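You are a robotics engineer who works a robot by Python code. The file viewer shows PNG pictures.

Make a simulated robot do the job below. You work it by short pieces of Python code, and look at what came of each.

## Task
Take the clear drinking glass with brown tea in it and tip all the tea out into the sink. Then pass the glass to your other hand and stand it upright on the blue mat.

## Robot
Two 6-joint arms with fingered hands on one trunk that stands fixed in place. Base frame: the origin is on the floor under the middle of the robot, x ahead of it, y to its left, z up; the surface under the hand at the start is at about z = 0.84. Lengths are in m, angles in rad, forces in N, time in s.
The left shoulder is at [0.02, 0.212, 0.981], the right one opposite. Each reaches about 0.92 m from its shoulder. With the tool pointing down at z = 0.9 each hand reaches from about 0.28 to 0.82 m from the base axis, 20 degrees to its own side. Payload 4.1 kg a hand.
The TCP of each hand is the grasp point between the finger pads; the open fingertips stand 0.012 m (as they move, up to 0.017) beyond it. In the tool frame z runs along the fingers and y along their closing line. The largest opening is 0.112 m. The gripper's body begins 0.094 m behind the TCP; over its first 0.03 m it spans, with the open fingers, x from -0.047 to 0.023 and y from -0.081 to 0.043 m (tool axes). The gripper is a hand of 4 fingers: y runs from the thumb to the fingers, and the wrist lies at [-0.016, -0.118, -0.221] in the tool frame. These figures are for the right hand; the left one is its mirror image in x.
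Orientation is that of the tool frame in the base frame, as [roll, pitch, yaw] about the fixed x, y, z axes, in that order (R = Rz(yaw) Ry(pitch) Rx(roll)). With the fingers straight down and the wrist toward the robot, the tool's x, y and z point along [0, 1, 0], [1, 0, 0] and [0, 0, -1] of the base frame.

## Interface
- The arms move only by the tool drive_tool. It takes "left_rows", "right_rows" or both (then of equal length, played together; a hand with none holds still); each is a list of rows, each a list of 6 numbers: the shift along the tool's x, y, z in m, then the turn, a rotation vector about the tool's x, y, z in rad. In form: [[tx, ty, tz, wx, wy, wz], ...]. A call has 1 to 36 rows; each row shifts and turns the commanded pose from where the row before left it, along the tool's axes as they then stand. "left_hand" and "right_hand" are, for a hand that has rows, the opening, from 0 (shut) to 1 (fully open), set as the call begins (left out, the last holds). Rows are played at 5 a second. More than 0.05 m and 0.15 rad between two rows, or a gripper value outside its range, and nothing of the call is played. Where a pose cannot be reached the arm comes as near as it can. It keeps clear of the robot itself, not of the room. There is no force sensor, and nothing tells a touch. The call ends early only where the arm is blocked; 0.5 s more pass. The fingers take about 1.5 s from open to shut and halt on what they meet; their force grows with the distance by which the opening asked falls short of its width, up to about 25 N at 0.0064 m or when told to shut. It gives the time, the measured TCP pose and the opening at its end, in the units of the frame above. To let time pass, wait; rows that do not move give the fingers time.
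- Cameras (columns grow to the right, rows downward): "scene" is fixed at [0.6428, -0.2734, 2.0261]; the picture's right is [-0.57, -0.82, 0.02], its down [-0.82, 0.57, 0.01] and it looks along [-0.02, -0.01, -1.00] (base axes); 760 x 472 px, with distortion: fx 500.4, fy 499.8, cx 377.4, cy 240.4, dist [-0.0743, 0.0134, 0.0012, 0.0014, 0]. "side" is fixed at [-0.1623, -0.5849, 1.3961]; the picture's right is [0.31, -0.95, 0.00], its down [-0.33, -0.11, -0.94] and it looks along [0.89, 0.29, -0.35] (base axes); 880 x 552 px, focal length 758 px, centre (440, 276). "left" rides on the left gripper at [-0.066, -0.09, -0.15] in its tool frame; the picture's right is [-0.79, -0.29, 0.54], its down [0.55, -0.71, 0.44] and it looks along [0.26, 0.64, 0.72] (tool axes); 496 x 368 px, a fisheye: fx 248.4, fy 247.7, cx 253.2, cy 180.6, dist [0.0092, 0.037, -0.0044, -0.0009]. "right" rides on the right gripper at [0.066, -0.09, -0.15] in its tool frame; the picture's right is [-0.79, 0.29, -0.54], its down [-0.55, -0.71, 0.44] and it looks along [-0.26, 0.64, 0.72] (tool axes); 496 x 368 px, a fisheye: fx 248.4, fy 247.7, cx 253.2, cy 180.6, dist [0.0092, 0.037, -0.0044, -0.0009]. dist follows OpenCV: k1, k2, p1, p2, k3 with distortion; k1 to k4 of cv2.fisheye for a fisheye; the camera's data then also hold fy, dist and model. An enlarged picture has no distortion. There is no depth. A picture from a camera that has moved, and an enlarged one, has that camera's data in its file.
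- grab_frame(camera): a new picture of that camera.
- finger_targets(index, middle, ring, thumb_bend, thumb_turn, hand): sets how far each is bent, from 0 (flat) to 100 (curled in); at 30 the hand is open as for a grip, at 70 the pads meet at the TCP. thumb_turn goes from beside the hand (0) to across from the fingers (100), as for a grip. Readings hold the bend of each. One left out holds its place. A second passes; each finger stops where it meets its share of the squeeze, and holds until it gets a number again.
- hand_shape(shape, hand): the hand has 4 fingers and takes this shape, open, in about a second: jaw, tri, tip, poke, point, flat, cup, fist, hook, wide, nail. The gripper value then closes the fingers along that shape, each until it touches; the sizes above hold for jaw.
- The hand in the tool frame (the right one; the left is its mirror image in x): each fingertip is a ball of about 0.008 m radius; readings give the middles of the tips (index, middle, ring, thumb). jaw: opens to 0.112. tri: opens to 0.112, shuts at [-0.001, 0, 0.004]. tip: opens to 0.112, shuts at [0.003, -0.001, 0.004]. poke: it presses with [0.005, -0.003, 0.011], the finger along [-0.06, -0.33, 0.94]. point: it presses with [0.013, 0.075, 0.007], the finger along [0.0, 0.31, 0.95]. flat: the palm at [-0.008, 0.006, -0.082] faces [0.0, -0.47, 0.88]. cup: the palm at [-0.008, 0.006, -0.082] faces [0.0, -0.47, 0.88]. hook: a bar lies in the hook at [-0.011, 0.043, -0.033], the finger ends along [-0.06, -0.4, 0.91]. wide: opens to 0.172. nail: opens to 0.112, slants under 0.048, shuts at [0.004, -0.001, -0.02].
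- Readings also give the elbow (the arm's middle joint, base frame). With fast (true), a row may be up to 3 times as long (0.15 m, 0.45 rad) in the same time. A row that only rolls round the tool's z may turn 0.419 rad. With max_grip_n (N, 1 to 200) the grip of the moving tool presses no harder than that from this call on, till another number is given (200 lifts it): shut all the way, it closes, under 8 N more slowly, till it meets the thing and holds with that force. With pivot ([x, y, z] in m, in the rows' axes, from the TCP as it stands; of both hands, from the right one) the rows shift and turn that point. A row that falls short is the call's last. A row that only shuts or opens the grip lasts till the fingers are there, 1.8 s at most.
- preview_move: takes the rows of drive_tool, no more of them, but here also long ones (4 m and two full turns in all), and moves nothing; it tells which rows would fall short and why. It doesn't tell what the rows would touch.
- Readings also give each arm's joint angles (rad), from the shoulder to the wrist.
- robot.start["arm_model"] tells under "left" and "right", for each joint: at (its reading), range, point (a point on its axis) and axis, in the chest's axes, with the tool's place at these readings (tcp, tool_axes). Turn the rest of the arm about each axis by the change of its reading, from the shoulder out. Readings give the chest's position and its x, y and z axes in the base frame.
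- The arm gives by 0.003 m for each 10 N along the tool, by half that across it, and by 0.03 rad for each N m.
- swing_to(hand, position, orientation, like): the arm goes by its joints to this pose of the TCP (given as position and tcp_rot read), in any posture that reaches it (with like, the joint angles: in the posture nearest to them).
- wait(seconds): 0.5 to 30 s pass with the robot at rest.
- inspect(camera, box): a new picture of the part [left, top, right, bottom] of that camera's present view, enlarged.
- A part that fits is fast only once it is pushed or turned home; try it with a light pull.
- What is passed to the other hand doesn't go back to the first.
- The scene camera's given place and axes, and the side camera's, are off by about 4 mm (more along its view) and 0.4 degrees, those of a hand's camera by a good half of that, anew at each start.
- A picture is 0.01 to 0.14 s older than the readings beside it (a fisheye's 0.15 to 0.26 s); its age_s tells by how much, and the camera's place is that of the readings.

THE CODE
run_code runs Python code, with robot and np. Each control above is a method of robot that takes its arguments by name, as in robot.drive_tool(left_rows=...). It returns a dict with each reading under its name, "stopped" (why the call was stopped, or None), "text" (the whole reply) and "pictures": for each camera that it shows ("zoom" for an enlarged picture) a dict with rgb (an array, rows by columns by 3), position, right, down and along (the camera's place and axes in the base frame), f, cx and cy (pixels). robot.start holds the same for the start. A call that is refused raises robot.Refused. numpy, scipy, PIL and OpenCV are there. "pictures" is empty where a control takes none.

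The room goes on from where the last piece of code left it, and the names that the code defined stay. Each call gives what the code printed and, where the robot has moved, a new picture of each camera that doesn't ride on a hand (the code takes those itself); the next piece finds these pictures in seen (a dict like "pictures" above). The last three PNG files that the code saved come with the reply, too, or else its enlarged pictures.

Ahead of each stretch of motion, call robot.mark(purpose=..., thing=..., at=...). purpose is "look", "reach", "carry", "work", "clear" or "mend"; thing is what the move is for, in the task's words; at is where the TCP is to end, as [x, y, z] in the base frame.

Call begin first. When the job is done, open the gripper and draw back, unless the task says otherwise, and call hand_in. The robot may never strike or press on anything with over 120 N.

Request:
begin()

```text
The code runs in /workdir/runs/start0.
time: 0.0
left_position: [0.4617, 0.046, 1.1608]
left_tcp_rot: [-3.141, 0.001, 1.176]
left_gripper_width: 0.1117
left_shape: jaw
left_bend: [30.0, 30.0, 30.0, 30.0, 97.0]
left_fingertips: [[-0.0124, 0.0627, 0.0035], [0.0117, 0.064, 0.0048], [0.0342, 0.0643, -0.0004], [0.0005, -0.0642, 0.0023]]
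left_joint angles: [-0.74, 0.23, 0.0, 1.621, -0.541, 0.941, 0.485]
left_elbow: [0.1106, 0.2563, 1.3402]
right_position: [0.401, -0.4564, 1.1685]
right_tcp_rot: [3.139, -0.001, 1.177]
right_gripper_width: 0.1113
right_shape: jaw
right_bend: [30.0, 30.0, 30.0, 30.0, 97.0]
right_fingertips: [[0.0118, 0.0627, 0.0039], [-0.0114, 0.0642, 0.0047], [-0.034, 0.0644, 0.0004], [-0.0005, -0.0635, 0.0015]]
right_joint angles: [0.038, -0.122, 0.0, 1.653, -0.595, 0.993, 0.414]
right_elbow: [0.0089, -0.3402, 1.3322]
chest position: [0.0001, 0.0002, 0.9814]
chest axes: [[1.0, 0.0, 0.0], [0.0, 1.0, 0.0], [0.0, 0.0, 1.0]]
at 0 s; pictures: scene, side
```

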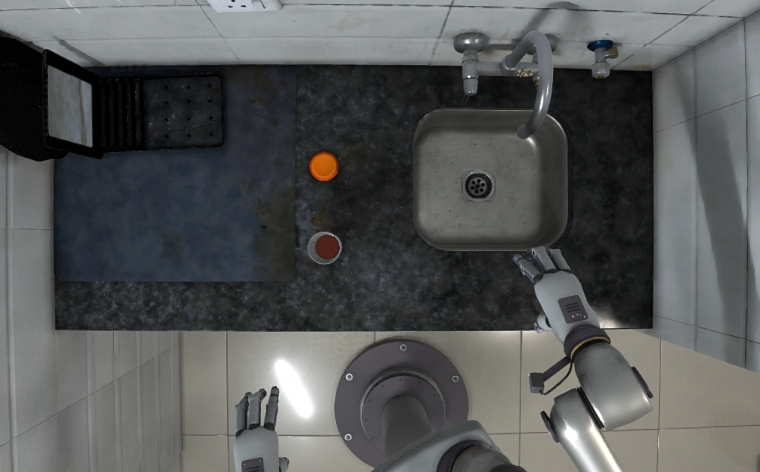

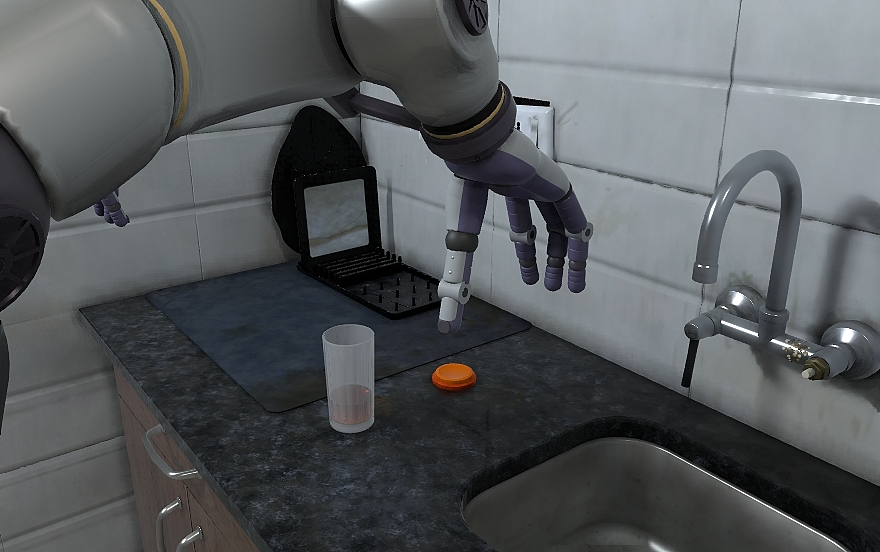

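```python
import json
s=robot.start
print(s.keys())
print(s['text'])
print(json.dumps(s['arm_model'],default=lambda o: np.array(o).tolist(),indent=0).replace('\n',' '))
for k,p in s['pictures'].items():
    print(k,{a:(b if a!='rgb' else b.shape) for a,b in p.items()})
r=robot.inspect(camera='side',box=[290,300,410,450])
print(r['text'], {a:(b if a!='rgb' else b.shape) for a,b in r['pictures']['zoom'].items()})
z1=r['pictures']['zoom']
r=robot.inspect(camera='scene',box=[280,200,380,290])
z2=r['pictures']['zoom']
print(r['text'], {a:(b if a!='rgb' else b.shape) for a,b in r['pictures']['zoom'].items()})
```

```text
dict_keys(['stopped', 'text', 'time', 'left_position', 'left_tcp_rot', 'left_gripper_width', 'left_shape', 'left_bend', 'left_fingertips', 'left_joint angles', 'left_elbow', 'right_position', 'right_tcp_rot', 'right_gripper_width', 'right_shape', 'right_bend', 'right_fingertips', 'right_joint angles', 'right_elbow', 'chest position', 'chest axes', 'pictures', 'arm_model'])
time: 0.0
left_position: [0.4617, 0.046, 1.1608]
left_tcp_rot: [-3.141, 0.001, 1.176]
left_gripper_width: 0.1117
left_shape: jaw
left_bend: [30.0, 30.0, 30.0, 30.0, 97.0]
left_fingertips: [[-0.0124, 0.0627, 0.0035], [0.0117, 0.064, 0.0048], [0.0342, 0.0643, -0.0004], [0.0005, -0.0642, 0.0023]]
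left_joint angles: [-0.74, 0.23, 0.0, 1.621, -0.541, 0.941, 0.485]
left_elbow: [0.1106, 0.2563, 1.3402]
right_position: [0.401, -0.4564, 1.1685]
right_tcp_rot: [3.139, -0.001, 1.177]
right_gripper_width: 0.1113
right_shape: jaw
right_bend: [30.0, 30.0, 30.0, 30.0, 97.0]
right_fingertips: [[0.0118, 0.0627, 0.0039], [-0.0114, 0.0642, 0.0047], [-0.034, 0.0644, 0.0004], [-0.0005, -0.0635, 0.0015]]
right_joint angles: [0.038, -0.122, 0.0, 1.653, -0.595, 0.993, 0.414]
right_elbow: [0.0089, -0.3402, 1.3322]
chest position: [0.0001, 0.0002, 0.9814]
chest axes: [[1.0, 0.0, 0.0], [0.0, 1.0, 0.0], [0.0, 0.0, 1.0]]
{ "left": { "at": [ -0.73932, 0.23091, 0.0, 1.62176, -0.5407, 0.94108, 0.48503 ], "range": [ [ -2.25147, 2.25147 ], [ -1.46608, 2.05949 ], [ 0.0, 0.0 ], [ 0.03491, 2.56563 ], [ -2.86234, 2.86234 ], [ -2.00713, 2.00713 ], [ -3.00197, 3.00197 ] ], "point": [ [ 0.02, 0.1566, -0.1514 ], [ 0.02, 0.2119, 0.0 ], [ 0.0389, 0.233, 0.108 ], [ 0.1091, 0.257, 0.3604 ], [ 0.1803, 0.1994, 0.392 ], [ 0.3586, 0.1072, 0.402 ], [ 0.3975, 0.091, 0.3461 ] ], "axis": [ [ 0.0, 0.3429, 0.9394 ], [ 0.6738, 0.6941, -0.2534 ], [ 0.0, 0.0, 0.0 ], [ 0.6738, 0.6941, -0.2534 ], [ -0.7097, 0.7034, 0.0394 ], [ 0.6835, 0.674, 0.2803 ], [ -0.5559, 0.2317, 0.7983 ] ], "slides": [ false, false, false, false, false, false, false ], "tcp": [ 0.4615, 0.0465, 0.1807 ], "tool_axes": [ [ 0.3841, 0.9233, -0.0005 ], [ 0.9233, -0.384, 0.0005 ], [ 0.0003, -0.0007, -1.0 ] ] }, "right": { "at": [ 0.03822, -0.12252, 0.0, 1.65283, -0.59463, 0.99274, 0.41434 ], "range": [ [ -2.25147, 2.25147 ], [ -1.46608, 2.05949 ], [ 0.0, 0.0 ], [ 0.03491, 2.56563 ], [ -2.86234, 2.86234 ], [ -2.00713, 2.00713 ], [ -3.00197, 3.00197 ] ], "point": [ [ 0.02, -0.1566, -0.1514 ], [ 0.02, -0.2119, 0.0 ], [ 0.0064, -0.2494, 0.1043 ], [ 0.0105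, -0.3398, 0.3513 ], [ 0.0988, -0.3566, 0.3877 ], [ 0.286, -0.4267, 0.4076 ], [ 0.3249, -0.4429, 0.3517 ] ], "axis": [ [ 0.0, 0.3429, -0.9394 ], [ 0.0382, 0.9387, 0.3427 ], [ 0.0, 0.0, 0.0 ], [ 0.0382, 0.9387, 0.3427 ], [ 0.9985, -0.0497, 0.0249 ], [ 0.0543, 0.9687, -0.2423 ], [ 0.5558, -0.2309, -0.7986 ] ], "slides": [ false, false, false, false, false, false, false ], "tcp": [ 0.4015, -0.4569, 0.1862 ], "tool_axes": [ [ 0.3837, 0.9235, 0.0 ], [ 0.9235, -0.3837, 0.0 ], [ 0.0, 0.0, -1.0 ] ] } }
scene {'position': array([ 0.6428, -0.2734,  2.0261]), 'right': array([-0.5721, -0.8199,  0.0215]), 'down': array([-0.82  ,  0.5723,  0.0068]), 'along': array([-0.0179, -0.0138, -0.9997]), 'f': 500.4, 'cx': 377.4, 'cy': 240.4, 'fy': 499.8, 'dist': array([-0.0743,  0.0134,  0.0012,  0.0014,  0.    ]), 'model': 'radial', 'age_s': 0.025, 'rgb': (472, 760, 3)}
right {'position': array([ 0.345 , -0.3625,  1.3166]), 'right': array([-0.0395, -0.8421,  0.5378]), 'down': array([-0.8679, -0.2379, -0.4361]), 'along': array([ 0.4952, -0.4841, -0.7215]), 'f': 248.4, 'cx': 253.2, 'cy': 180.6, 'fy': 247.7, 'dist': array([ 0.0092,  0.037 , -0.0044, -0.0009]), 'model': 'fisheye', 'age_s': 0.193, 'rgb': (368, 496, 3)}
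left {'position': array([0.3528, 0.0198, 1.3136]), 'right': array([-0.5688, -0.6228, -0.5371]), 'down': array([-0.444 ,  0.7823, -0.4368]), 'along': array([ 0.6923, -0.01  , -0.7215]), 'f': 248.4, 'cx': 253.2, 'cy': 180.6, 'fy': 247.7, 'dist': array([ 0.0092,  0.037 , -0.0044, -0.0009]), 'model': 'fisheye', 'age_s': 0.201, 'rgb': (368, 496, 3)}
side {'position': array([-0.1623, -0.5849,  1.3961]), 'right': array([ 0.3066, -0.9518,  0.    ]), 'down': array([-0.3298, -0.1062, -0.9381]), 'along': array([ 0.8929,  0.2876, -0.3465]), 'f': 758.3, 'cx': 440.0, 'cy': 276.0, 'age_s': 0.042, 'rgb': (552, 880, 3)}
3.68 times; it has an f, cx and cy of its own {'position': array([-0.1623, -0.5849,  1.3961]), 'right': array([ 0.3066, -0.9518,  0.    ]), 'down': array([-0.3298, -0.1062, -0.9381]), 'along': array([ 0.8929,  0.2876, -0.3465]), 'f': 2790.6, 'cx': 771.2, 'cy': -88.3, 'age_s': 0.042, 'rgb': (552, 880, 3)}
5.22 times; it has an f, cx and cy of its own {'position': array([ 0.6428, -0.2734,  2.0261]), 'right': array([-0.5721, -0.8199,  0.0215]), 'down': array([-0.82  ,  0.5723,  0.0068]), 'along': array([-0.0179, -0.0138, -0.9997]), 'f': 2612.7, 'cx': 628.5, 'cy': 212.3, 'age_s': 0.025, 'rgb': (473, 760, 3)}
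at 0 s; pictures: 002_zoom.png, 003_zoom.png
```

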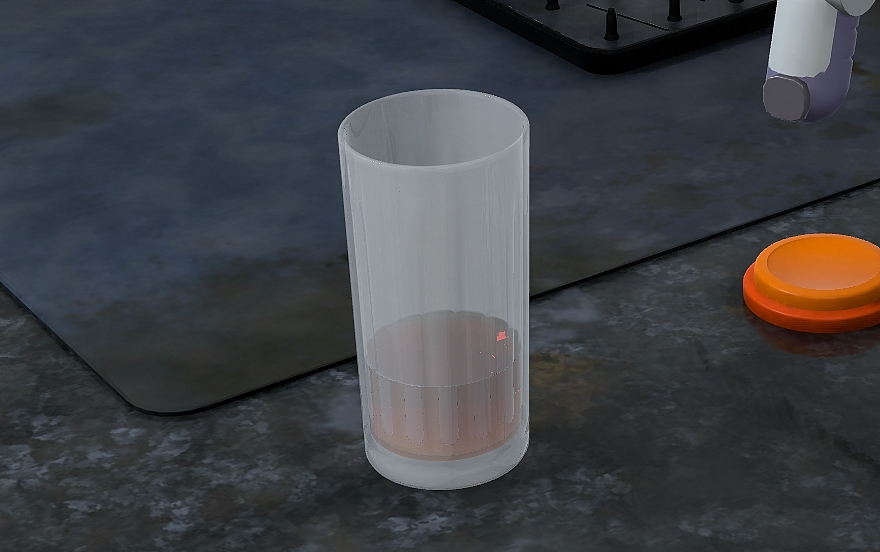

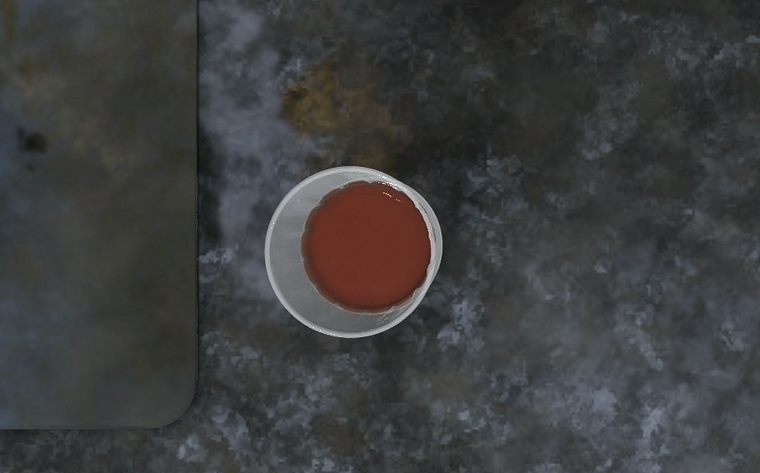

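```python
import cv2
from PIL import Image, ImageDraw
from scipy.spatial.transform import Rotation as Rot
from scipy.optimize import least_squares
np.set_printoptions(precision=4,suppress=True,linewidth=160)
def Rc(p): return np.array([p['right'],p['down'],p['along']])
def Kof(p): return np.array([[p['f'],0,p['cx']],[0,p.get('fy',p['f']),p['cy']],[0,0,1.]])
def ray(p,u,v):
    pt=np.array([[[u,v]]],float)
    m=p.get('model')
    if m=='fisheye': n=cv2.fisheye.undistortPoints(pt,Kof(p),np.array(p['dist']))[0,0]
    elif m=='radial': n=cv2.undistortPoints(pt,Kof(p),np.array(p['dist']))[0,0]
    else: n=np.array([(u-p['cx'])/p['f'],(v-p['cy'])/p.get('fy',p['f'])])
    d=Rc(p).T@np.array([n[0],n[1],1.]); return d/np.linalg.norm(d)
def onz(p,u,v,z):
    d=ray(p,u,v); o=np.array(p['position']); return o+d*(z-o[2])/d[2]
def proj(p,X):
    X=np.atleast_2d(X); c=(X-p['position'])@Rc(p).T
    m=p.get('model')
    if m=='fisheye': return cv2.fisheye.projectPoints(c[None].astype(float),np.zeros(3),np.zeros(3),Kof(p),np.array(p['dist']))[0][0]
    if m=='radial': return cv2.projectPoints(c,np.zeros(3),np.zeros(3),Kof(p),np.array(p['dist']))[0][:,0]
    return np.c_[c[:,0]/c[:,2]*p['f']+p['cx'],c[:,1]/c[:,2]*p.get('fy',p['f'])+p['cy']]
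def tri(obs):
    A=np.zeros((3,3));b=np.zeros(3)
    for p,u,v in obs:
        d=ray(p,u,v);M=np.eye(3)-np.outer(d,d);A+=M;b+=M@p['position']
    X=np.linalg.solve(A,b)
    return X,[np.linalg.norm(np.cross(X-p['position'],ray(p,u,v))) for p,u,v in obs]
SC=s['pictures']['scene'];SD=s['pictures']['side']
print('rim',tri([(z1,434,128),(z2,351,252)]))
print('base z=.84',onz(z1,447,452,.84))
print('lid',tri([(SD,454,372),(SC,323.5,166)]))
print('mat corner',tri([(z1,163,415),(z2,186,419)]))
for n,(u,v) in dict(sinkL=(413,180),sinkR=(569,180),sinkT=(490,108),sinkB=(490,251),drain=(478,185),matBR=(295,281),matBL=(55,281),matTR=(296,66),rackBR=(225,148),cornerFL=(55,329),cornerFR=(652,328),backR=(652,70)).items():
    print(n,onz(SC,u,v,.84))
print('spout',tri([(SD,705,280),(SC,524,133)]))
print('arch top',tri([(SD,762,152),(SC,543,52)]))
Image.fromarray(np.hstack([s['pictures']['left']['rgb'],s['pictures']['right']['rgb']])).resize((1488,552)).save('hands.png')
a=robot.inspect(camera='scene',box=[390,10,660,270])['pictures']['zoom']
Image.fromarray(a['rgb']).save('a.png')
b=robot.inspect(camera='scene',box=[30,50,350,300])['pictures']['zoom']
Image.fromarray(b['rgb']).save('b.png')
```

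```text
rim (array([ 0.6748, -0.1873,  0.9735]), [np.float64(2.0358192113495248e-05), np.float64(2.0358192113452297e-05)])
base z=.84 [ 0.6731 -0.1873  0.84  ]
lid (array([ 0.8373, -0.2857,  0.8533]), [np.float64(0.00015736187879264387), np.float64(0.00015736187879265072)])
mat corner (array([ 0.6599, -0.0733,  0.8428]), [np.float64(0.0010066095618274892), np.float64(0.0010066095618276696)])
sinkL [ 0.691  -0.4414  0.84  ]
sinkR [ 0.4768 -0.7529  0.84  ]
sinkT [ 0.728  -0.6934  0.84  ]
sinkB [ 0.4468 -0.496   0.84  ]
drain [ 0.5928 -0.5626  0.84  ]
matBR [ 0.6544 -0.0744  0.84  ]
matBL [0.9881 0.4059 0.84  ]
matTR [ 1.0748 -0.3688  0.84  ]
rackBR [ 1.0097 -0.1183  0.84  ]
cornerFL [0.8935 0.4741 0.84  ]
cornerFR [ 0.0593 -0.7197  0.84  ]
backR [ 0.5799 -1.0861  0.84  ]
spout (array([ 0.6346, -0.6214,  1.1156]), [np.float64(0.00012579997268873436), np.float64(0.00012579997268879884)])
arch top (array([ 0.7253, -0.6711,  1.2392]), [np.float64(0.00495004077310025), np.float64(0.0049500407730999185)])
at 0 s; pictures: hands.png, a.png, b.png
```

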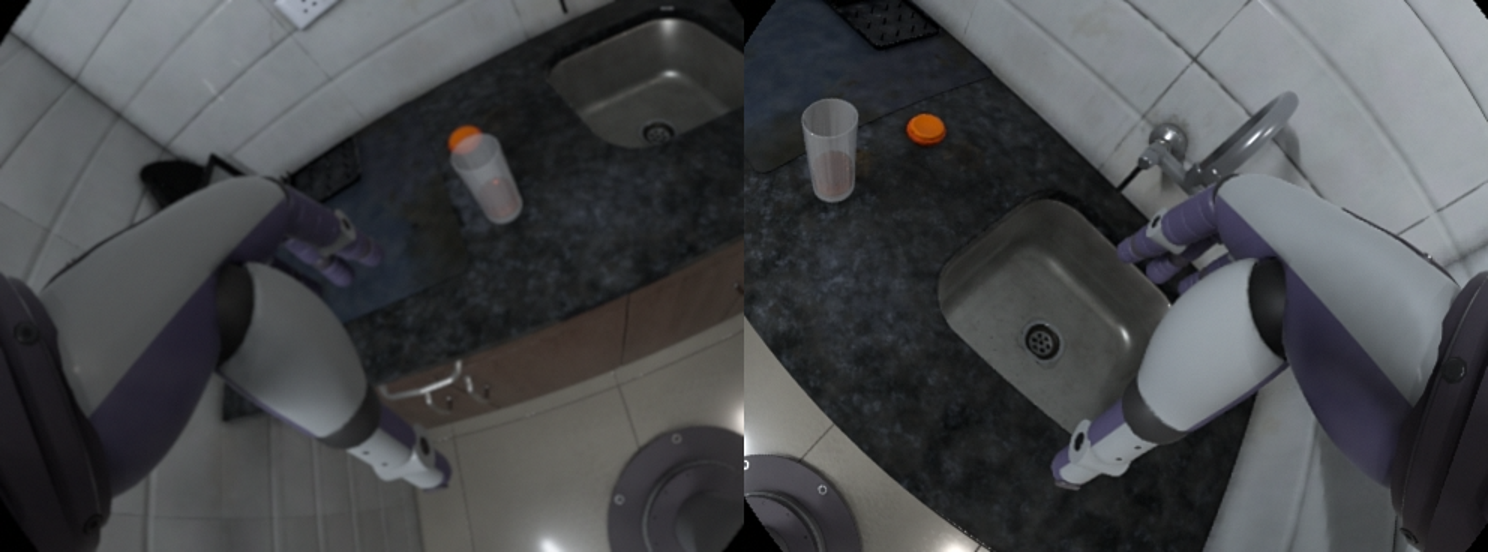

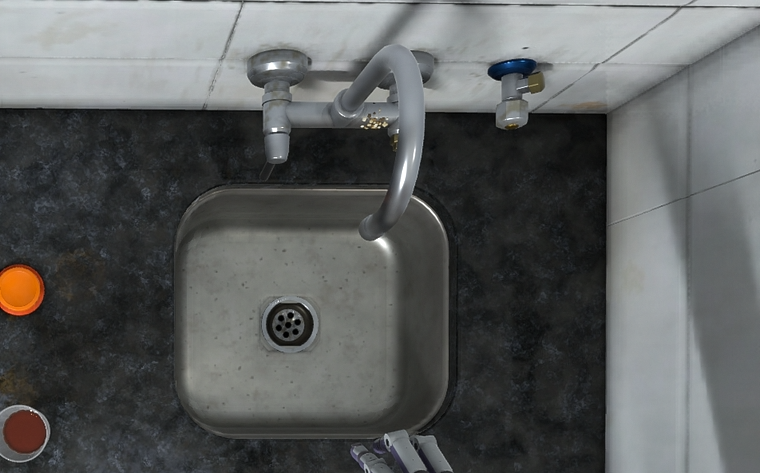

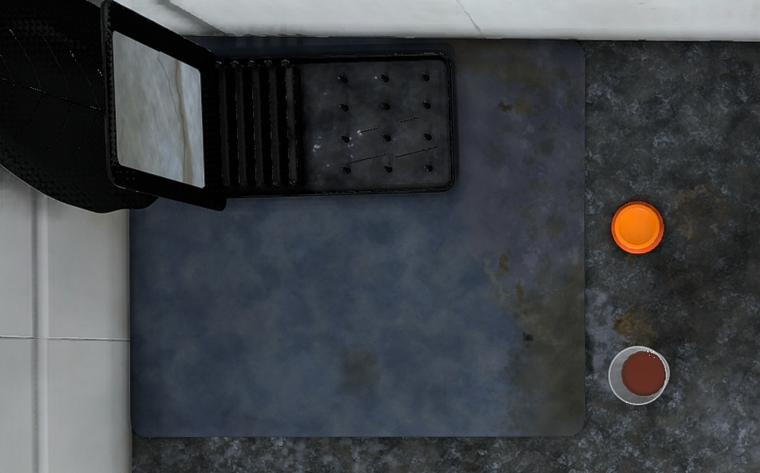

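```python
AM=s['arm_model']; CH=np.array([0,0,0.9814])
def fk(side,q,full=False):
    m=AM[side]; R=np.eye(3); t=np.zeros(3); pts=[];axs=[];Ts=[]
    for i in range(7):
        p=np.array(m['point'][i])+CH; a=np.array(m['axis'][i],float)
        pts.append(R@p+t); axs.append(R@a)
        if np.linalg.norm(a)>0:
            Ri=Rot.from_rotvec(a/np.linalg.norm(a)*(q[i]-m['at'][i])).as_matrix()
            t=R@(p-Ri@p)+t; R=R@Ri
        Ts.append((R.copy(),t.copy()))
    P=R@(np.array(m['tcp'])+CH)+t; Rt=R@Rot.from_matrix(np.array(m['tool_axes']).T).as_matrix()
    return (P,Rt,np.array(pts),np.array(axs),Ts) if full else (P,Rt)
IDX=[0,1,3,4,5,6]
def ik(side,P,R,q0):
    q=np.array(q0,float); rg=np.array(AM[side]['range'])
    for it in range(60):
        p,r,pts,axs,_=fk(side,q,True)
        e=np.r_[P-p,0.3*Rot.from_matrix(R@r.T).as_rotvec()]
        if np.linalg.norm(e)<1e-5: break
        J=np.array([np.r_[np.cross(axs[i],p-pts[i]),0.3*axs[i]] for i in IDX]).T
        dq=np.linalg.solve(J.T@J+1e-5*np.eye(6),J.T@e); dq*=min(1,0.3/np.abs(dq).max())
        q[IDX]+=dq; q=np.clip(q,rg[:,0],rg[:,1])
    return q,np.linalg.norm(e)
def pose(r,side): return np.array(r[side+'_position']),Rot.from_euler('xyz',r[side+'_tcp_rot']).as_matrix()
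Dv=np.array([0.82,-0.5723,0]);Lv=np.array([0.5723,0.82,0]);Zv=np.array([0,0,1.])
def dl(d,l,z): return d*Dv+l*Lv+z*Zv
def todl(P): return np.array([P@Dv,P@Lv,P[...,2]]).T
def sideR(side,yaw,pitch):
    yaw,pitch=np.radians([yaw,pitch])
    z=np.array([np.cos(yaw)*np.cos(pitch),np.sin(yaw)*np.cos(pitch),-np.sin(pitch)])
    up=np.array([np.cos(yaw)*np.sin(pitch),np.sin(yaw)*np.sin(pitch),np.cos(pitch)])
    x=up if side=='right' else -up
    return np.array([x,np.cross(z,x),z]).T
def overlay(p,pts,rads=None,scale=2,col=(255,255,0),im=None):
    if im is None: im=Image.fromarray(p['rgb']).resize((p['rgb'].shape[1]*scale,p['rgb'].shape[0]*scale),Image.LANCZOS)
    d=ImageDraw.Draw(im); uv=proj(p,np.array(pts))
    for i,(u,v) in enumerate(uv):
        dep=(pts[i]-p['position'])@p['along']
        if dep<0.02: continue
        r=2 if rads is None else rads[i]*p['f']/dep*scale
        u=(u+.5)*scale-.5;v=(v+.5)*scale-.5
        d.ellipse([u-r,v-r,u+r,v+r],outline=col)
    return im
P,R,pts,axs,_=fk('right',s['right_joint angles'],True)
print(P,pose(s,'right')[0]); print(pts); 
tips=[P+R@t for t in np.array(s['right_fingertips'])]
allp=list(pts[3:])+[pts[5]+axs[5]*0.063,P+R@[0.066,-0.09,-0.15]]+tips
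rad=[.06,.055,.055,.045,.055,.025]+[.008]*4
overlay(SC,allp,rad).crop((900,400,1500,944)).resize((1200,1088)).save('a.png')
overlay(SD,allp,rad).save('b.png')
c=robot.inspect(camera='side',box=[400,100,620,345])['pictures']['zoom']
overlay(c,tips,[.008]*4,scale=2).save('c.png')
```

```text
[ 0.4016 -0.4568  1.1674] [ 0.401  -0.4564  1.1685]
[[ 0.02   -0.1566  0.83  ]
 [ 0.02   -0.2119  0.9814]
 [ 0.0065 -0.2494  1.0857]
 [ 0.0107 -0.3398  1.3327]
 [ 0.099  -0.3566  1.3691]
 [ 0.2863 -0.4266  1.3889]
 [ 0.3251 -0.4428  1.3329]]
at 0 s; pictures: a.png, b.png, c.png
```

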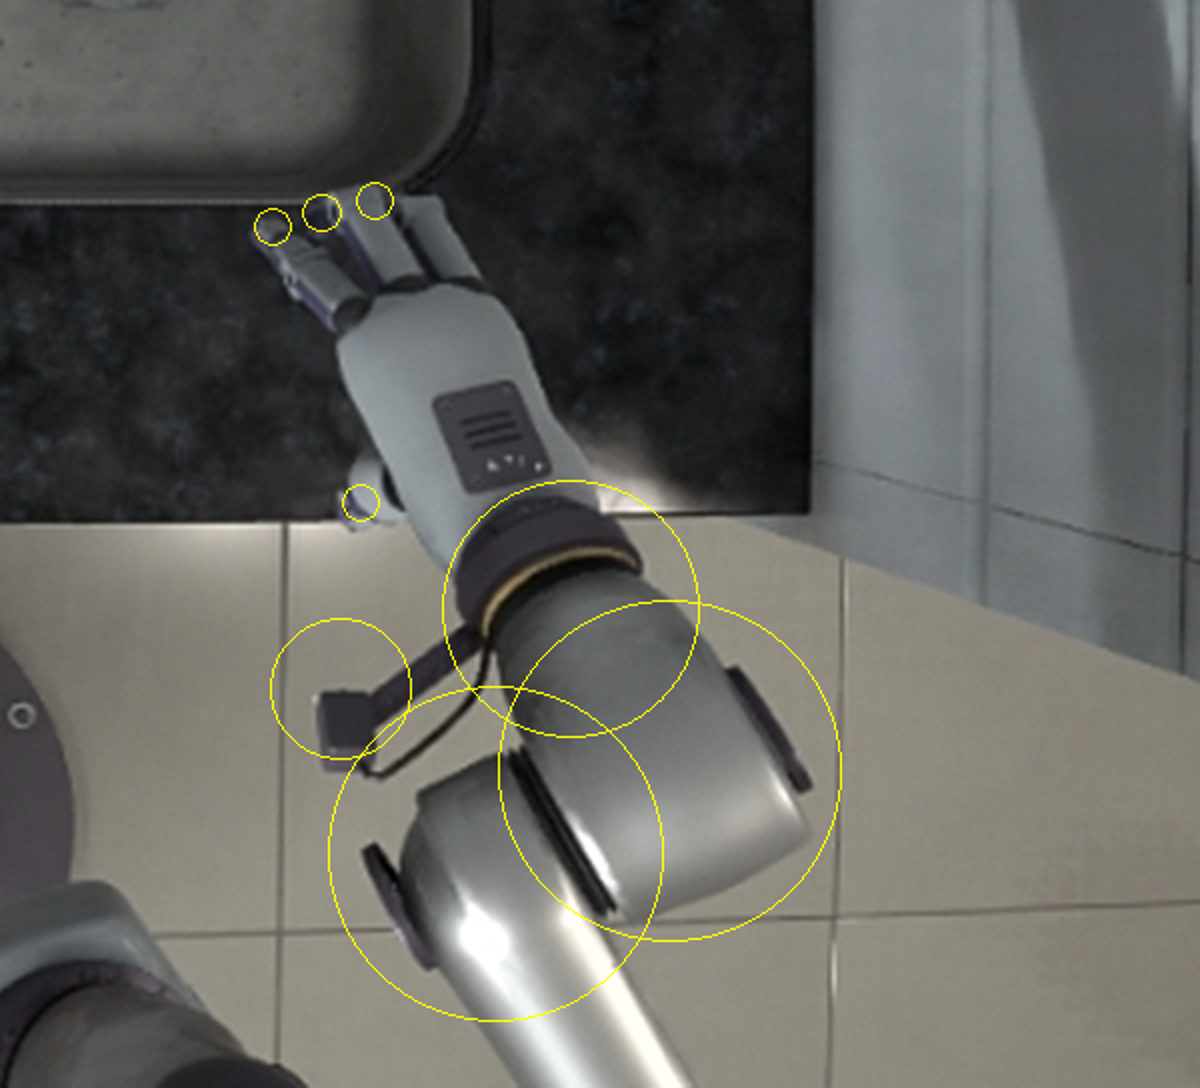

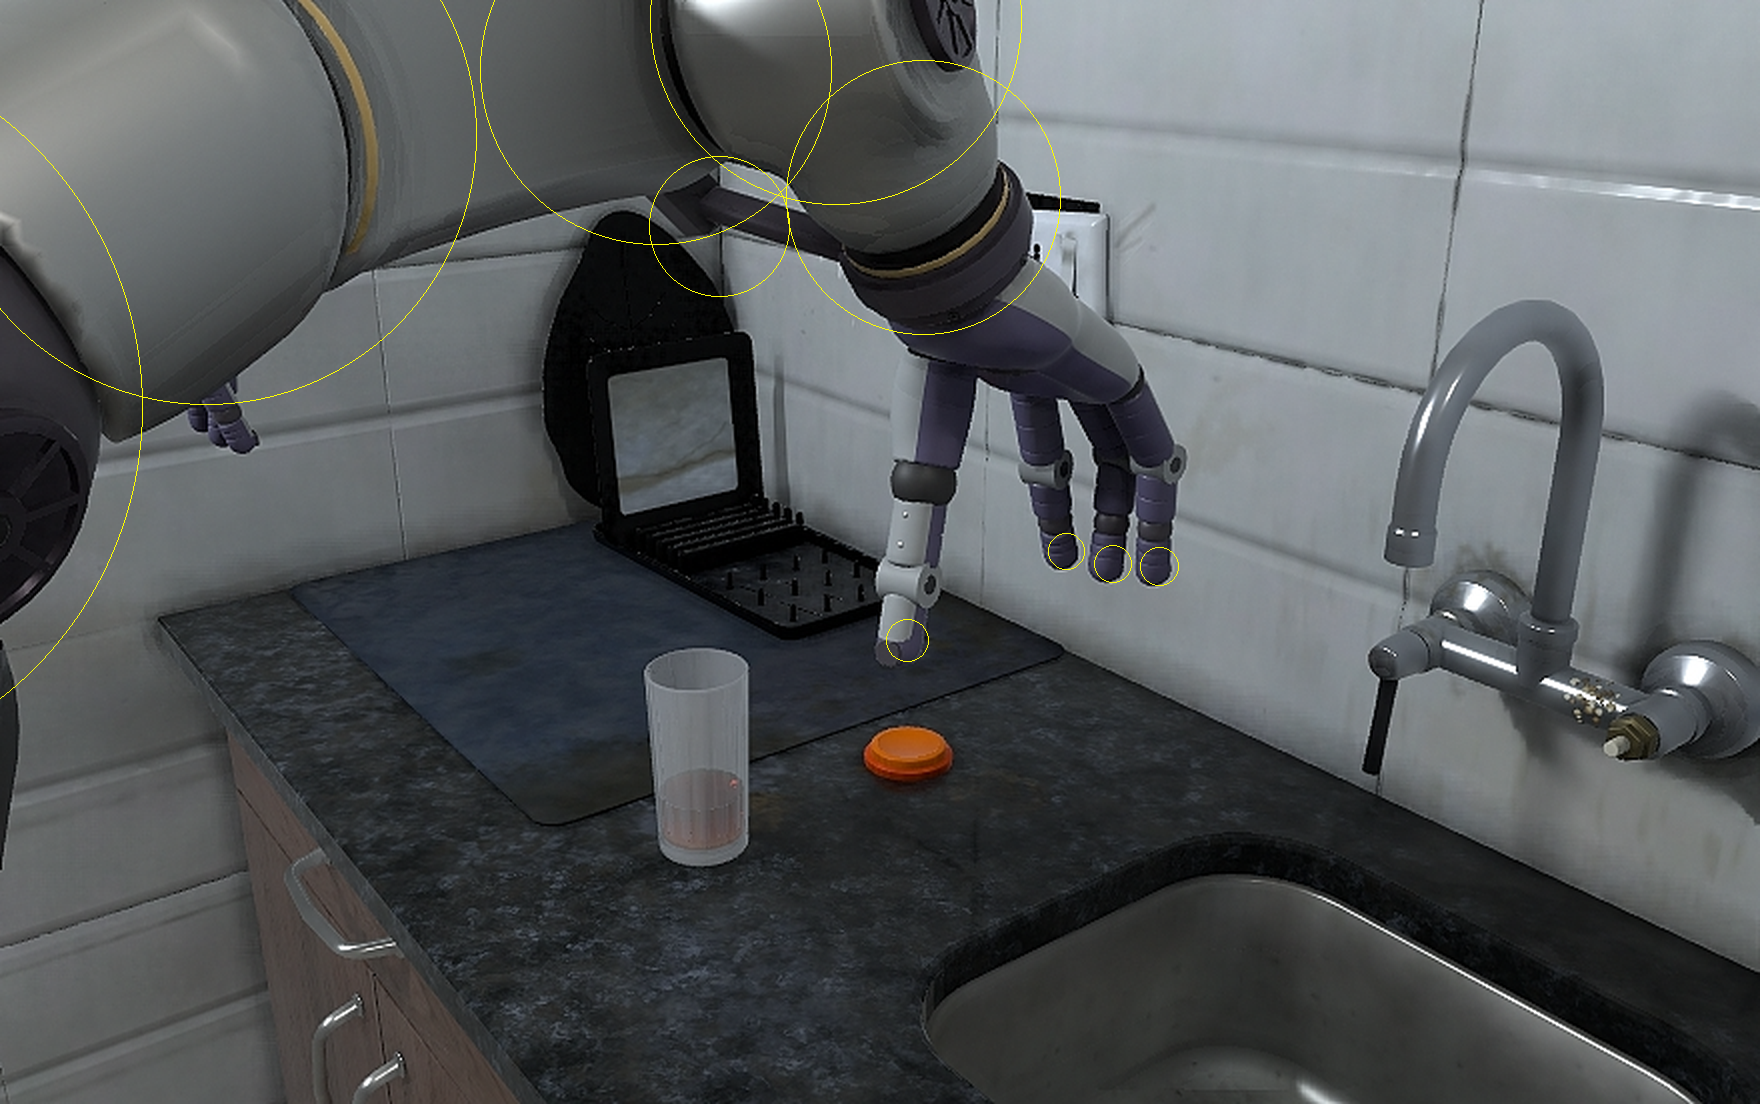

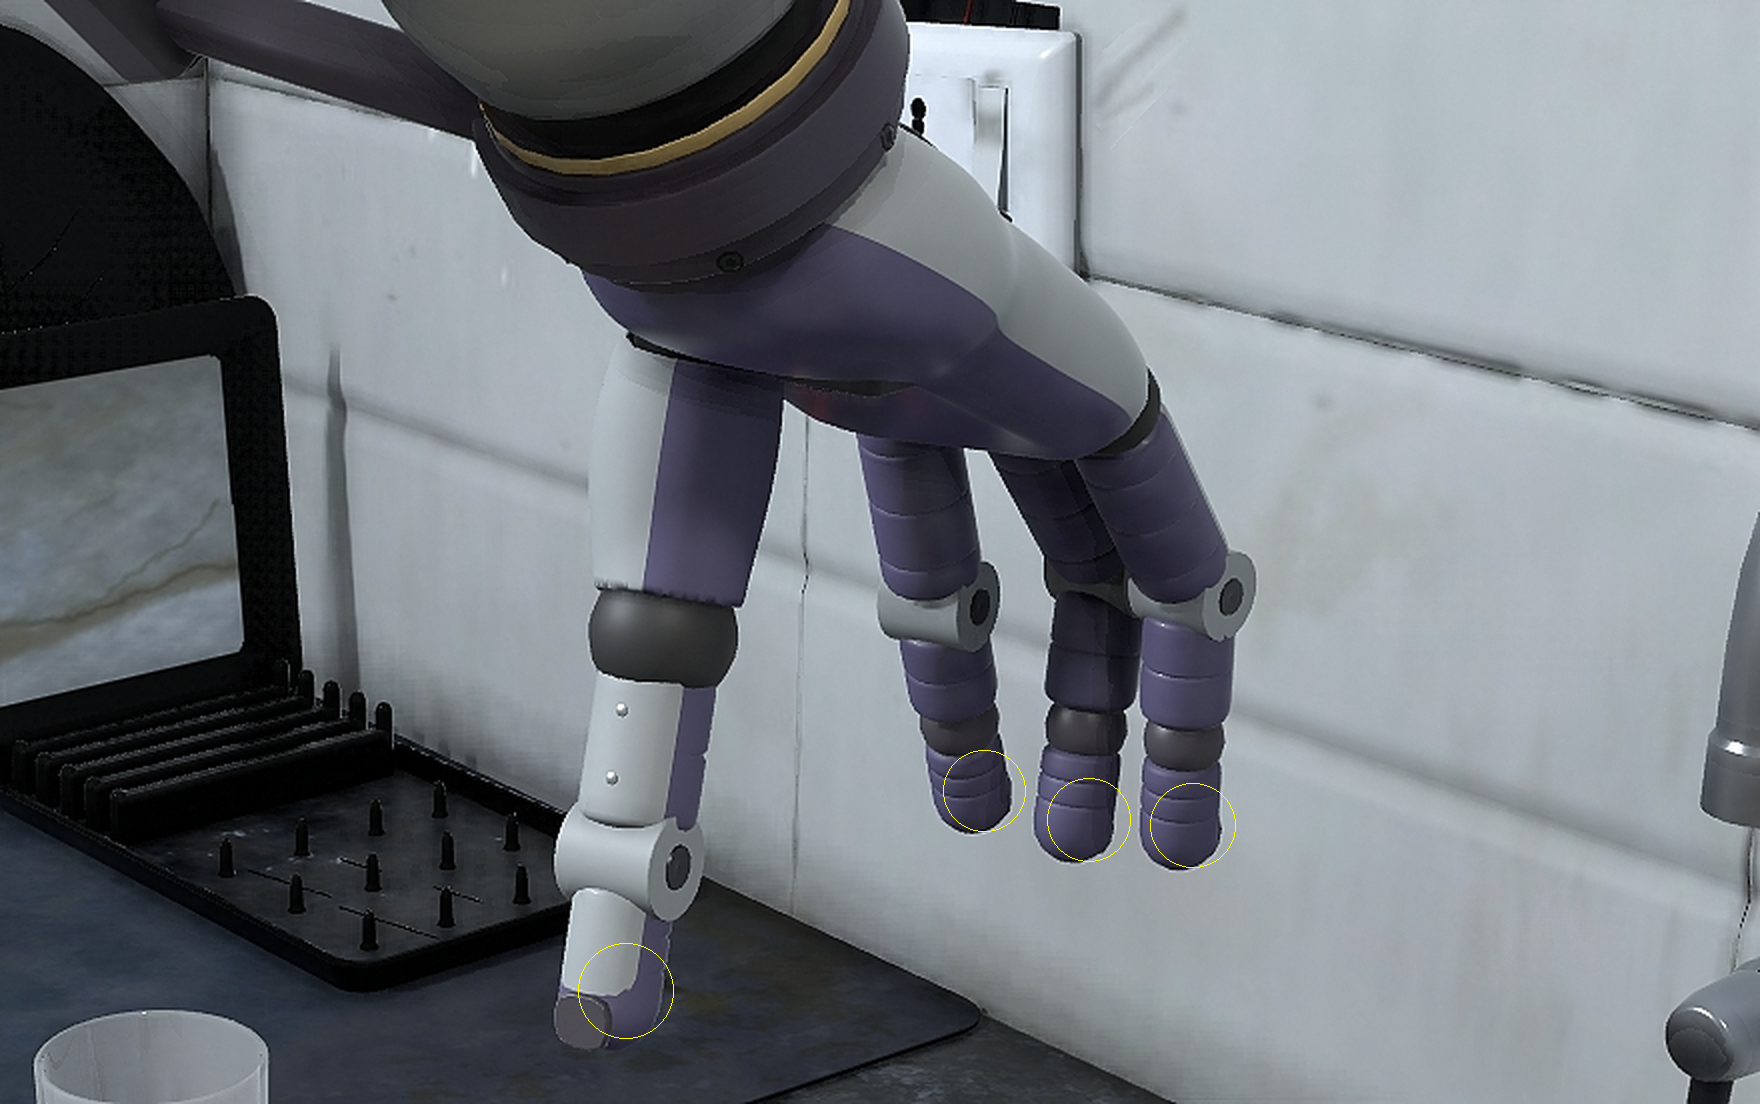

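```python
def seg(a,b,ra,rb,n):
    a=np.array(a,float);b=np.array(b,float)
    return [np.r_[a+(b-a)*t,ra+(rb-ra)*t] for t in np.linspace(0,1,n)]
def handsph(side,half=0.064):
    # spheres in the tool frame (right hand), half = tip y
    S=[];N=[]
    def add(n,l): S.extend(l);N.extend([n]*len(l))
    for n,x,xb,zt in (('index',.011,.012,.006),('middle',-.011,-.012,.006),('ring',-.033,-.036,.001)):
        h=half if n!='ring' or True else .064
        base=[xb,.028,-.072]; mid=[(x+xb)/2,.028+(h-.028)*.6+.008,-.038]; tip=[x,h,zt]
        add(n,seg(base,mid,.011,.012,4)+seg(mid,tip,.010,.009,5))
    add('thumb',seg([0,-.035,-.105],[0,-(.035+half)/2-.008,-.055],.018,.013,4)+seg([0,-(.035+half)/2-.008,-.055],[0,-half,.004],.013,.010,6))
    for x in (.006,-.012,-.03): add('palm',seg([x,.022,-.08],[x*.6-.005,-.04,-.125],.017,.022,5))
    add('flange',seg([-.016,-.055,-.138],[-.016,-.09,-.184],.036,.042,3))
    add('cam',seg([.02,-.075,-.16],[.066,-.09,-.15],.012,.012,3)+[np.r_[.069,-.097,-.158,.025]])
    S=np.array(S)
    if side=='left': S[:,0]*=-1
    return S,N
def spheres(side,q,half=0.064):
    P,R,pts,axs,_=fk(side,q,True)
    S,N=handsph(side,half); W=np.c_[S[:,:3]@R.T+P,S[:,3]]
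    # forearm end = point of the forearm's axis next to the wrist
    fe=pts[4]+axs[4]*((pts[5]-pts[4])@axs[4])
    A=seg(pts[1],pts[3],.06,.06,6)+seg(pts[3],pts[4],.06,.055,3)+seg(pts[4],fe,.055,.045,6)+[np.r_[fe,.05],np.r_[pts[5],.055]]
    return np.vstack([W,A]),N+['upper']*6+['elbow']*3+['fore']*6+['fend','wrist']
TAP=np.array(seg([.6346,-.6214,1.125],[.655,-.632,1.2],.014,.014,4)+seg([.655,-.632,1.2],[.72,-.665,1.235],.014,.014,4)+seg([.72,-.665,1.235],[.79,-.70,1.15],.014,.014,4)+seg([.79,-.70,1.15],[.79,-.70,1.0],.02,.03,5)+seg(dl(1.0,-.085,1.0),dl(1.0,-.085,.88),.025,.012,5))
def roomclear(W,N):
    X=todl(W[:,:3]); out={}
    dx=np.maximum(0.455-X[:,0],0); dz=X[:,2]-0.843
    c=np.where(dz>0,np.hypot(dx,dz),dx)-W[:,3]; i=c.argmin(); out['counter']=(round(c[i],3),N[i])
    c=X[:,1]+0.55-W[:,3]; i=c.argmin(); out['rwall']=(round(c[i],3),N[i])
    D=np.linalg.norm(W[:,None,:3]-TAP[None,:,:3],axis=2)-W[:,None,3]-TAP[None,:,3]; i=D.min(1).argmin(); out['tap']=(round(D.min(),3),N[i])
    return {k:(float(v[0]),v[1]) for k,v in out.items()}
def pairclear(W1,N1,W2,N2,k=3):
    D=np.linalg.norm(W1[:,None,:3]-W2[None,:,:3],axis=2)-W1[:,None,3]-W2[None,:,3]
    best={}
    for i,j in zip(*np.where(D<D.min()+0.05)):
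        key=(N1[i],N2[j]); best[key]=min(best.get(key,9),round(float(D[i,j]),3))
    return sorted(best.items(),key=lambda t:t[1])[:k]
G0=np.array([0.674,-0.1873,0.84]); GH=0.1335
qR0=np.array(s['right_joint angles']);qL0=np.array(s['left_joint angles'])
def graspP(G,h,yaw,deep): return G+[0,0,h]+deep*np.array([np.cos(np.radians(yaw)),np.sin(np.radians(yaw)),0])
from scipy.spatial.transform import Slerp
def track(side,q,P0,R0,P1,R1,n=12):
    sl=Slerp([0,1],Rot.from_matrix([R0,R1]))
    for t in np.linspace(0,1,n)[1:]:
        q,e=ik(side,P0+(P1-P0)*t,sl(t).as_matrix(),q)
    return q,e
PR0,RR0=pose(s,'right');PL0,RL0=pose(s,'left')
for yaw in (10,25,40,55):
  for pitch in (15,20):
    R=sideR('right',yaw,pitch);P=graspP(G0,.054,yaw,.01)
    q,e=track('right',qR0,PR0,RR0,P,R)
    print(yaw,pitch,q,round(e,4),roomclear(*spheres('right',q)))
print('left place')
for d,l in ((.68,.43),(.70,.48)):
 for yaw in (-30,-45,-60,-75):
  for pitch in (20,30):
    R=sideR('left',yaw,pitch);P=graspP(dl(d,l,.843),.11,yaw,.01)
    q,e=track('left',qL0,PL0,RL0,P,R)
    print(d,l,yaw,pitch,q,round(e,4),roomclear(*spheres('left',q))['counter'])
```

```text
10 15 [-0.0328  0.8828  0.      2.1078 -2.5745  1.4063  3.002 ] 0.3519 {'counter': (-0.011, 'thumb'), 'rwall': (0.328, 'upper'), 'tap': (0.35, 'ring')}
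10 20 [-0.0594  0.8531  0.      2.098  -2.5029  1.3185  3.002 ] 0.3254 {'counter': (-0.011, 'thumb'), 'rwall': (0.328, 'upper'), 'tap': (0.352, 'ring')}
25 15 [ 0.1546  0.7765  0.      2.0966 -2.8623  1.1     3.002 ] 0.3473 {'counter': (-0.011, 'thumb'), 'rwall': (0.328, 'upper'), 'tap': (0.316, 'ring')}
25 20 [ 0.1098  0.7798  0.      2.084  -2.8623  1.0931  3.002 ] 0.3246 {'counter': (-0.011, 'thumb'), 'rwall': (0.328, 'upper'), 'tap': (0.34, 'ring')}
40 15 [ 0.4485  0.572   0.      1.5573 -2.8623 -0.0656  3.002 ] 0.361 {'counter': (0.06, 'thumb'), 'rwall': (0.287, 'upper'), 'tap': (0.14, 'ring')}
40 20 [ 0.4472  0.554   0.      1.6651 -2.5623  0.0199  2.7276] 0.3517 {'counter': (0.051, 'thumb'), 'rwall': (0.285, 'upper'), 'tap': (0.143, 'ring')}
55 15 [ 0.3075  0.831   0.      1.753   2.4329  0.812  -1.7123] 0.0 {'counter': (0.01, 'ring'), 'rwall': (0.328, 'upper'), 'tap': (0.281, 'fore')}
55 20 [ 0.0429  0.7788  0.      1.9722 -0.2717 -0.8346  1.1055] 0.0 {'counter': (0.011, 'ring'), 'rwall': (0.328, 'upper'), 'tap': (0.346, 'wrist')}
left place
0.68 0.43 -30 20 [-0.3367  1.1562  0.      1.3055 -2.3336  0.8274  3.002 ] 0.1993 (0.046, 'thumb')
0.68 0.43 -30 30 [-0.3946  1.1616  0.      1.213  -2.0134  0.7631  3.002 ] 0.0884 (0.074, 'thumb')
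0.68 0.43 -45 20 [-0.2066  1.094   0.      1.29   -2.7617  0.5425  3.002 ] 0.2607 (0.037, 'thumb')
0.68 0.43 -45 30 [-0.2744  1.087   0.      1.2727 -2.368   0.4796  3.002 ] 0.1296 (0.065, 'thumb')
0.68 0.43 -60 20 [-0.0858  1.1039  0.      1.0043 -2.5623 -0.001   2.756 ] 0.2569 (0.056, 'thumb')
0.68 0.43 -60 30 [-0.1502  1.1102  0.      0.9456 -2.8623 -0.0217  3.002 ] 0.2162 (0.075, 'thumb')
0.68 0.43 -75 20 [-0.195   1.1957  0.      0.682   1.0162  0.3385 -0.0992] 0.0 (0.07, 'ring')
0.68 0.43 -75 30 [-0.27    1.1795  0.      0.7034  0.4445  0.3048  0.3763] 0.0 (0.072, 'ring')
0.7 0.48 -30 20 [-0.2783  1.2446  0.      1.0647 -2.2862  0.6948  3.002 ] 0.1617 (0.054, 'thumb')
0.7 0.48 -30 30 [-0.3421  1.2697  0.      0.9359 -1.8828  0.6636  3.002 ] 0.0223 (0.073, 'ring')
0.7 0.48 -45 20 [-0.1501  1.189   0.      1.0275 -2.7505  0.3714  3.002 ] 0.2442 (0.039, 'thumb')
0.7 0.48 -45 30 [-0.2299  1.1891  0.      1.0234 -2.1951  0.3575  3.002 ] 0.0628 (0.075, 'ring')
0.7 0.48 -60 20 [-0.266   1.2392  0.      0.7583  0.1547 -0.0422  0.8525] 0.0011 (0.07, 'ring')
0.7 0.48 -60 30 [-0.1084  1.2335  0.      0.7708 -2.7126 -0.0849  3.002 ] 0.1309 (0.054, 'thumb')
0.7 0.48 -75 20 [-0.1726  1.4603  0.      0.0985  0.544   0.5803  0.4126] 0.0173 (0.066, 'ring')
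0.7 0.48 -75 30 [-0.2187  1.4707  0.      0.0349  0.2437  0.6744  0.5871] 0.0175 (0.068, 'ring')
at 0 s; pictures: none, as the robot has not moved
```

```python
def allik(side,P,R,n=24):
    rng=np.random.default_rng(0); sols=[]
    for k in range(n):
        q0=np.array([0,0.8,0,1.6,rng.uniform(-2.8,2.8),rng.uniform(-1.8,1.8),rng.uniform(-3,3)])
        q,e=ik(side,P,R,q0)
        if e<1e-4 and not any(np.abs(q-x).max()<.02 for x in sols): sols.append(q)
    return sorted(sols,key=lambda q:q[5])
for yaw in (0,15,30,45):
    R=sideR('right',yaw,18);P=graspP(G0,.054,yaw,.01)
    for q in allik('right',P,R): print('grasp',yaw,q,roomclear(*spheres('right',q)))
def pourpose(lip,tilt,uyaw,gyaw,pitch=18,h=.054,deep=.01):
    # glass tips toward uyaw+90; hand's z has yaw gyaw when upright
    u=np.array([np.cos(np.radians(uyaw)),np.sin(np.radians(uyaw)),0]); m=np.cross(Zv,u)
    Rt=Rot.from_rotvec(-u*np.radians(tilt)).as_matrix()
    off=graspP(np.zeros(3),h,gyaw,deep)-(Zv*GH+m*.0347)
    return lip+Rt@off, Rt@sideR('right',gyaw,pitch)
for uyaw,gyaw in ((-45,10),(-35,20),(-55,0)):
  for tilt in (0,45,90,125):
    P,R=pourpose(dl(.79,-.15,.90+max(0,70-tilt)*.002),tilt,uyaw,gyaw)
    for q in allik('right',P,R): print('pour',uyaw,gyaw,tilt,q,roomclear(*spheres('right',q)))
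for yaw in (-15,-30,-45,-60):
    R=sideR('left',yaw,25);P=graspP(dl(.69,.45,.843),.11,yaw,.01)
    for q in allik('left',P,R): print('place',yaw,q,roomclear(*spheres('left',q))['counter'])
```

```text
grasp 0 [-0.3257  1.0071  0.      1.5844  1.1133 -1.2774  0.6172] {'counter': (0.01, 'ring'), 'rwall': (0.328, 'upper'), 'tap': (0.373, 'index')}
grasp 0 [-0.1826  0.974   0.      1.9857 -2.2393  1.4319 -2.1786] {'counter': (0.01, 'ring'), 'rwall': (0.328, 'upper'), 'tap': (0.373, 'index')}
grasp 15 [-0.2607  0.92    0.      1.788   0.8061 -1.1555  0.7463] {'counter': (0.01, 'ring'), 'rwall': (0.328, 'upper'), 'tap': (0.377, 'index')}
grasp 15 [-0.0326  0.8977  0.      2.0755 -2.6297  1.3235 -2.1684] {'counter': (0.01, 'ring'), 'rwall': (0.328, 'upper'), 'tap': (0.377, 'index')}
grasp 30 [-0.1621  0.8512  0.      1.9256  0.4396 -1.0515  0.8703] {'counter': (0.01, 'ring'), 'rwall': (0.328, 'upper'), 'tap': (0.373, 'index')}
grasp 45 [-0.037   0.805   0.      1.9857  0.0193 -0.9464  1.0092] {'counter': (0.01, 'ring'), 'rwall': (0.328, 'upper'), 'tap': (0.371, 'ring')}
grasp 45 [ 0.2487  0.8104  0.      1.9119  2.8072  0.8966 -1.9864] {'counter': (0.01, 'ring'), 'rwall': (0.328, 'upper'), 'tap': (0.307, 'elbow')}
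pour -45 10 0 [ 0.6011  0.4279  0.      2.0143 -0.0772 -0.7988  1.1202] {'counter': (0.077, 'ring'), 'rwall': (0.243, 'upper'), 'tap': (0.151, 'index')}
pour -45 10 0 [ 0.8903  0.4385  0.      1.8758  2.6161  0.7366 -1.692 ] {'counter': (0.077, 'ring'), 'rwall': (0.185, 'elbow'), 'tap': (0.151, 'index')}
pour -45 10 45 [ 0.5575  0.4211  0.      1.8869  0.4487 -0.6537 -0.0223] {'counter': (0.03, 'thumb'), 'rwall': (0.245, 'ring'), 'tap': (0.176, 'index')}
pour -45 10 90 [ 0.3961  0.4842  0.      1.7513  0.8914 -0.9263 -1.0988] {'counter': (0.034, 'thumb'), 'rwall': (0.272, 'ring'), 'tap': (0.14, 'index')}
pour -45 10 90 [ 0.6187  0.4597  0.      2.0563 -2.614   1.039   2.4027] {'counter': (0.034, 'thumb'), 'rwall': (0.242, 'upper'), 'tap': (0.14, 'index')}
pour -45 10 125 [ 0.2464  0.6019  0.      1.6378  0.9384 -1.2336 -1.7075] {'counter': (0.075, 'cam'), 'rwall': (0.325, 'thumb'), 'tap': (0.088, 'ring')}
pour -45 10 125 [ 0.4331  0.5731  0.      1.9858 -2.4336  1.3585  1.7656] {'counter': (0.075, 'cam'), 'rwall': (0.291, 'upper'), 'tap': (0.088, 'ring')}
pour -35 20 0 [ 0.7046  0.4466  0.      1.9795 -0.4618 -0.7763  1.3426] {'counter': (0.077, 'ring'), 'rwall': (0.21, 'wrist'), 'tap': (0.145, 'index')}
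pour -35 20 0 [ 0.9197  0.4697  0.      1.6769  2.1867  0.6688 -1.3364] {'counter': (0.077, 'ring'), 'rwall': (0.162, 'fend'), 'tap': (0.145, 'index')}
pour -35 20 45 [ 0.6337  0.4336  0.      1.8769  0.0645 -0.5683  0.218 ] {'counter': (0.03, 'thumb'), 'rwall': (0.231, 'wrist'), 'tap': (0.168, 'index')}
pour -35 20 45 [ 0.9125  0.4406  0.      1.7776  2.6467  0.524  -2.4807] {'counter': (0.03, 'thumb'), 'rwall': (0.174, 'fend'), 'tap': (0.168, 'index')}
pour -35 20 90 [ 0.457   0.4585  0.      1.7883  0.6582 -0.7829 -0.9868] {'counter': (0.034, 'thumb'), 'rwall': (0.273, 'upper'), 'tap': (0.134, 'index')}
pour -35 20 125 [ 0.2916  0.5432  0.      1.7534  0.7505 -1.1208 -1.6005] {'counter': (0.075, 'cam'), 'rwall': (0.316, 'thumb'), 'tap': (0.084, 'ring')}
pour -35 20 125 [ 0.5283  0.5216  0.      2.0217 -2.6825  1.2347  1.8313] {'counter': (0.075, 'cam'), 'rwall': (0.265, 'upper'), 'tap': (0.084, 'ring')}
pour -55 0 0 [ 0.5024  0.4314  0.      2.0102  0.2718 -0.8632  0.9316] {'counter': (0.077, 'ring'), 'rwall': (0.261, 'upper'), 'tap': (0.157, 'index')}
pour -55 0 45 [ 0.4825  0.4289  0.      1.883   0.7439 -0.7879 -0.1708] {'counter': (0.03, 'thumb'), 'rwall': (0.247, 'ring'), 'tap': (0.183, 'index')}
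pour -55 0 45 [ 0.7522  0.4107  0.      2.1149 -2.8391  0.884  -2.9606] {'counter': (0.03, 'thumb'), 'rwall': (0.216, 'upper'), 'tap': (0.183, 'index')}
pour -55 0 90 [ 0.3405  0.5257  0.      1.6886  1.0806 -1.0797 -1.1696] {'counter': (0.034, 'thumb'), 'rwall': (0.268, 'ring'), 'tap': (0.145, 'index')}
pour -55 0 90 [ 0.5106  0.4943  0.      2.0664 -2.3503  1.1921  2.3551] {'counter': (0.034, 'thumb'), 'rwall': (0.266, 'upper'), 'tap': (0.145, 'index')}
pour -55 0 125 [ 0.2142  0.6714  0.      1.4954  1.0916 -1.3536 -1.8023] {'counter': (0.075, 'cam'), 'rwall': (0.325, 'ring'), 'tap': (0.092, 'ring')}
pour -55 0 125 [ 0.3514  0.6369  0.      1.9027 -2.2082  1.4694  1.711 ] {'counter': (0.075, 'cam'), 'rwall': (0.318, 'upper'), 'tap': (0.092, 'ring')}
place -30 [-0.4012  1.2592  0.      0.6389  1.5825 -0.6519 -0.4371] (0.071, 'ring')
place -30 [-0.3479  1.2034  0.      1.1514 -2.145   0.7396 -2.8661] (0.071, 'ring')
place -45 [-0.3115  1.1733  0.      0.7664  1.5873 -0.3262 -0.5383] (0.071, 'ring')
place -45 [-0.2284  1.1371  0.      1.1816 -2.5438  0.4528 -2.6725] (0.071, 'ring')
at 0 s; pictures: none, as the robot has not moved
```

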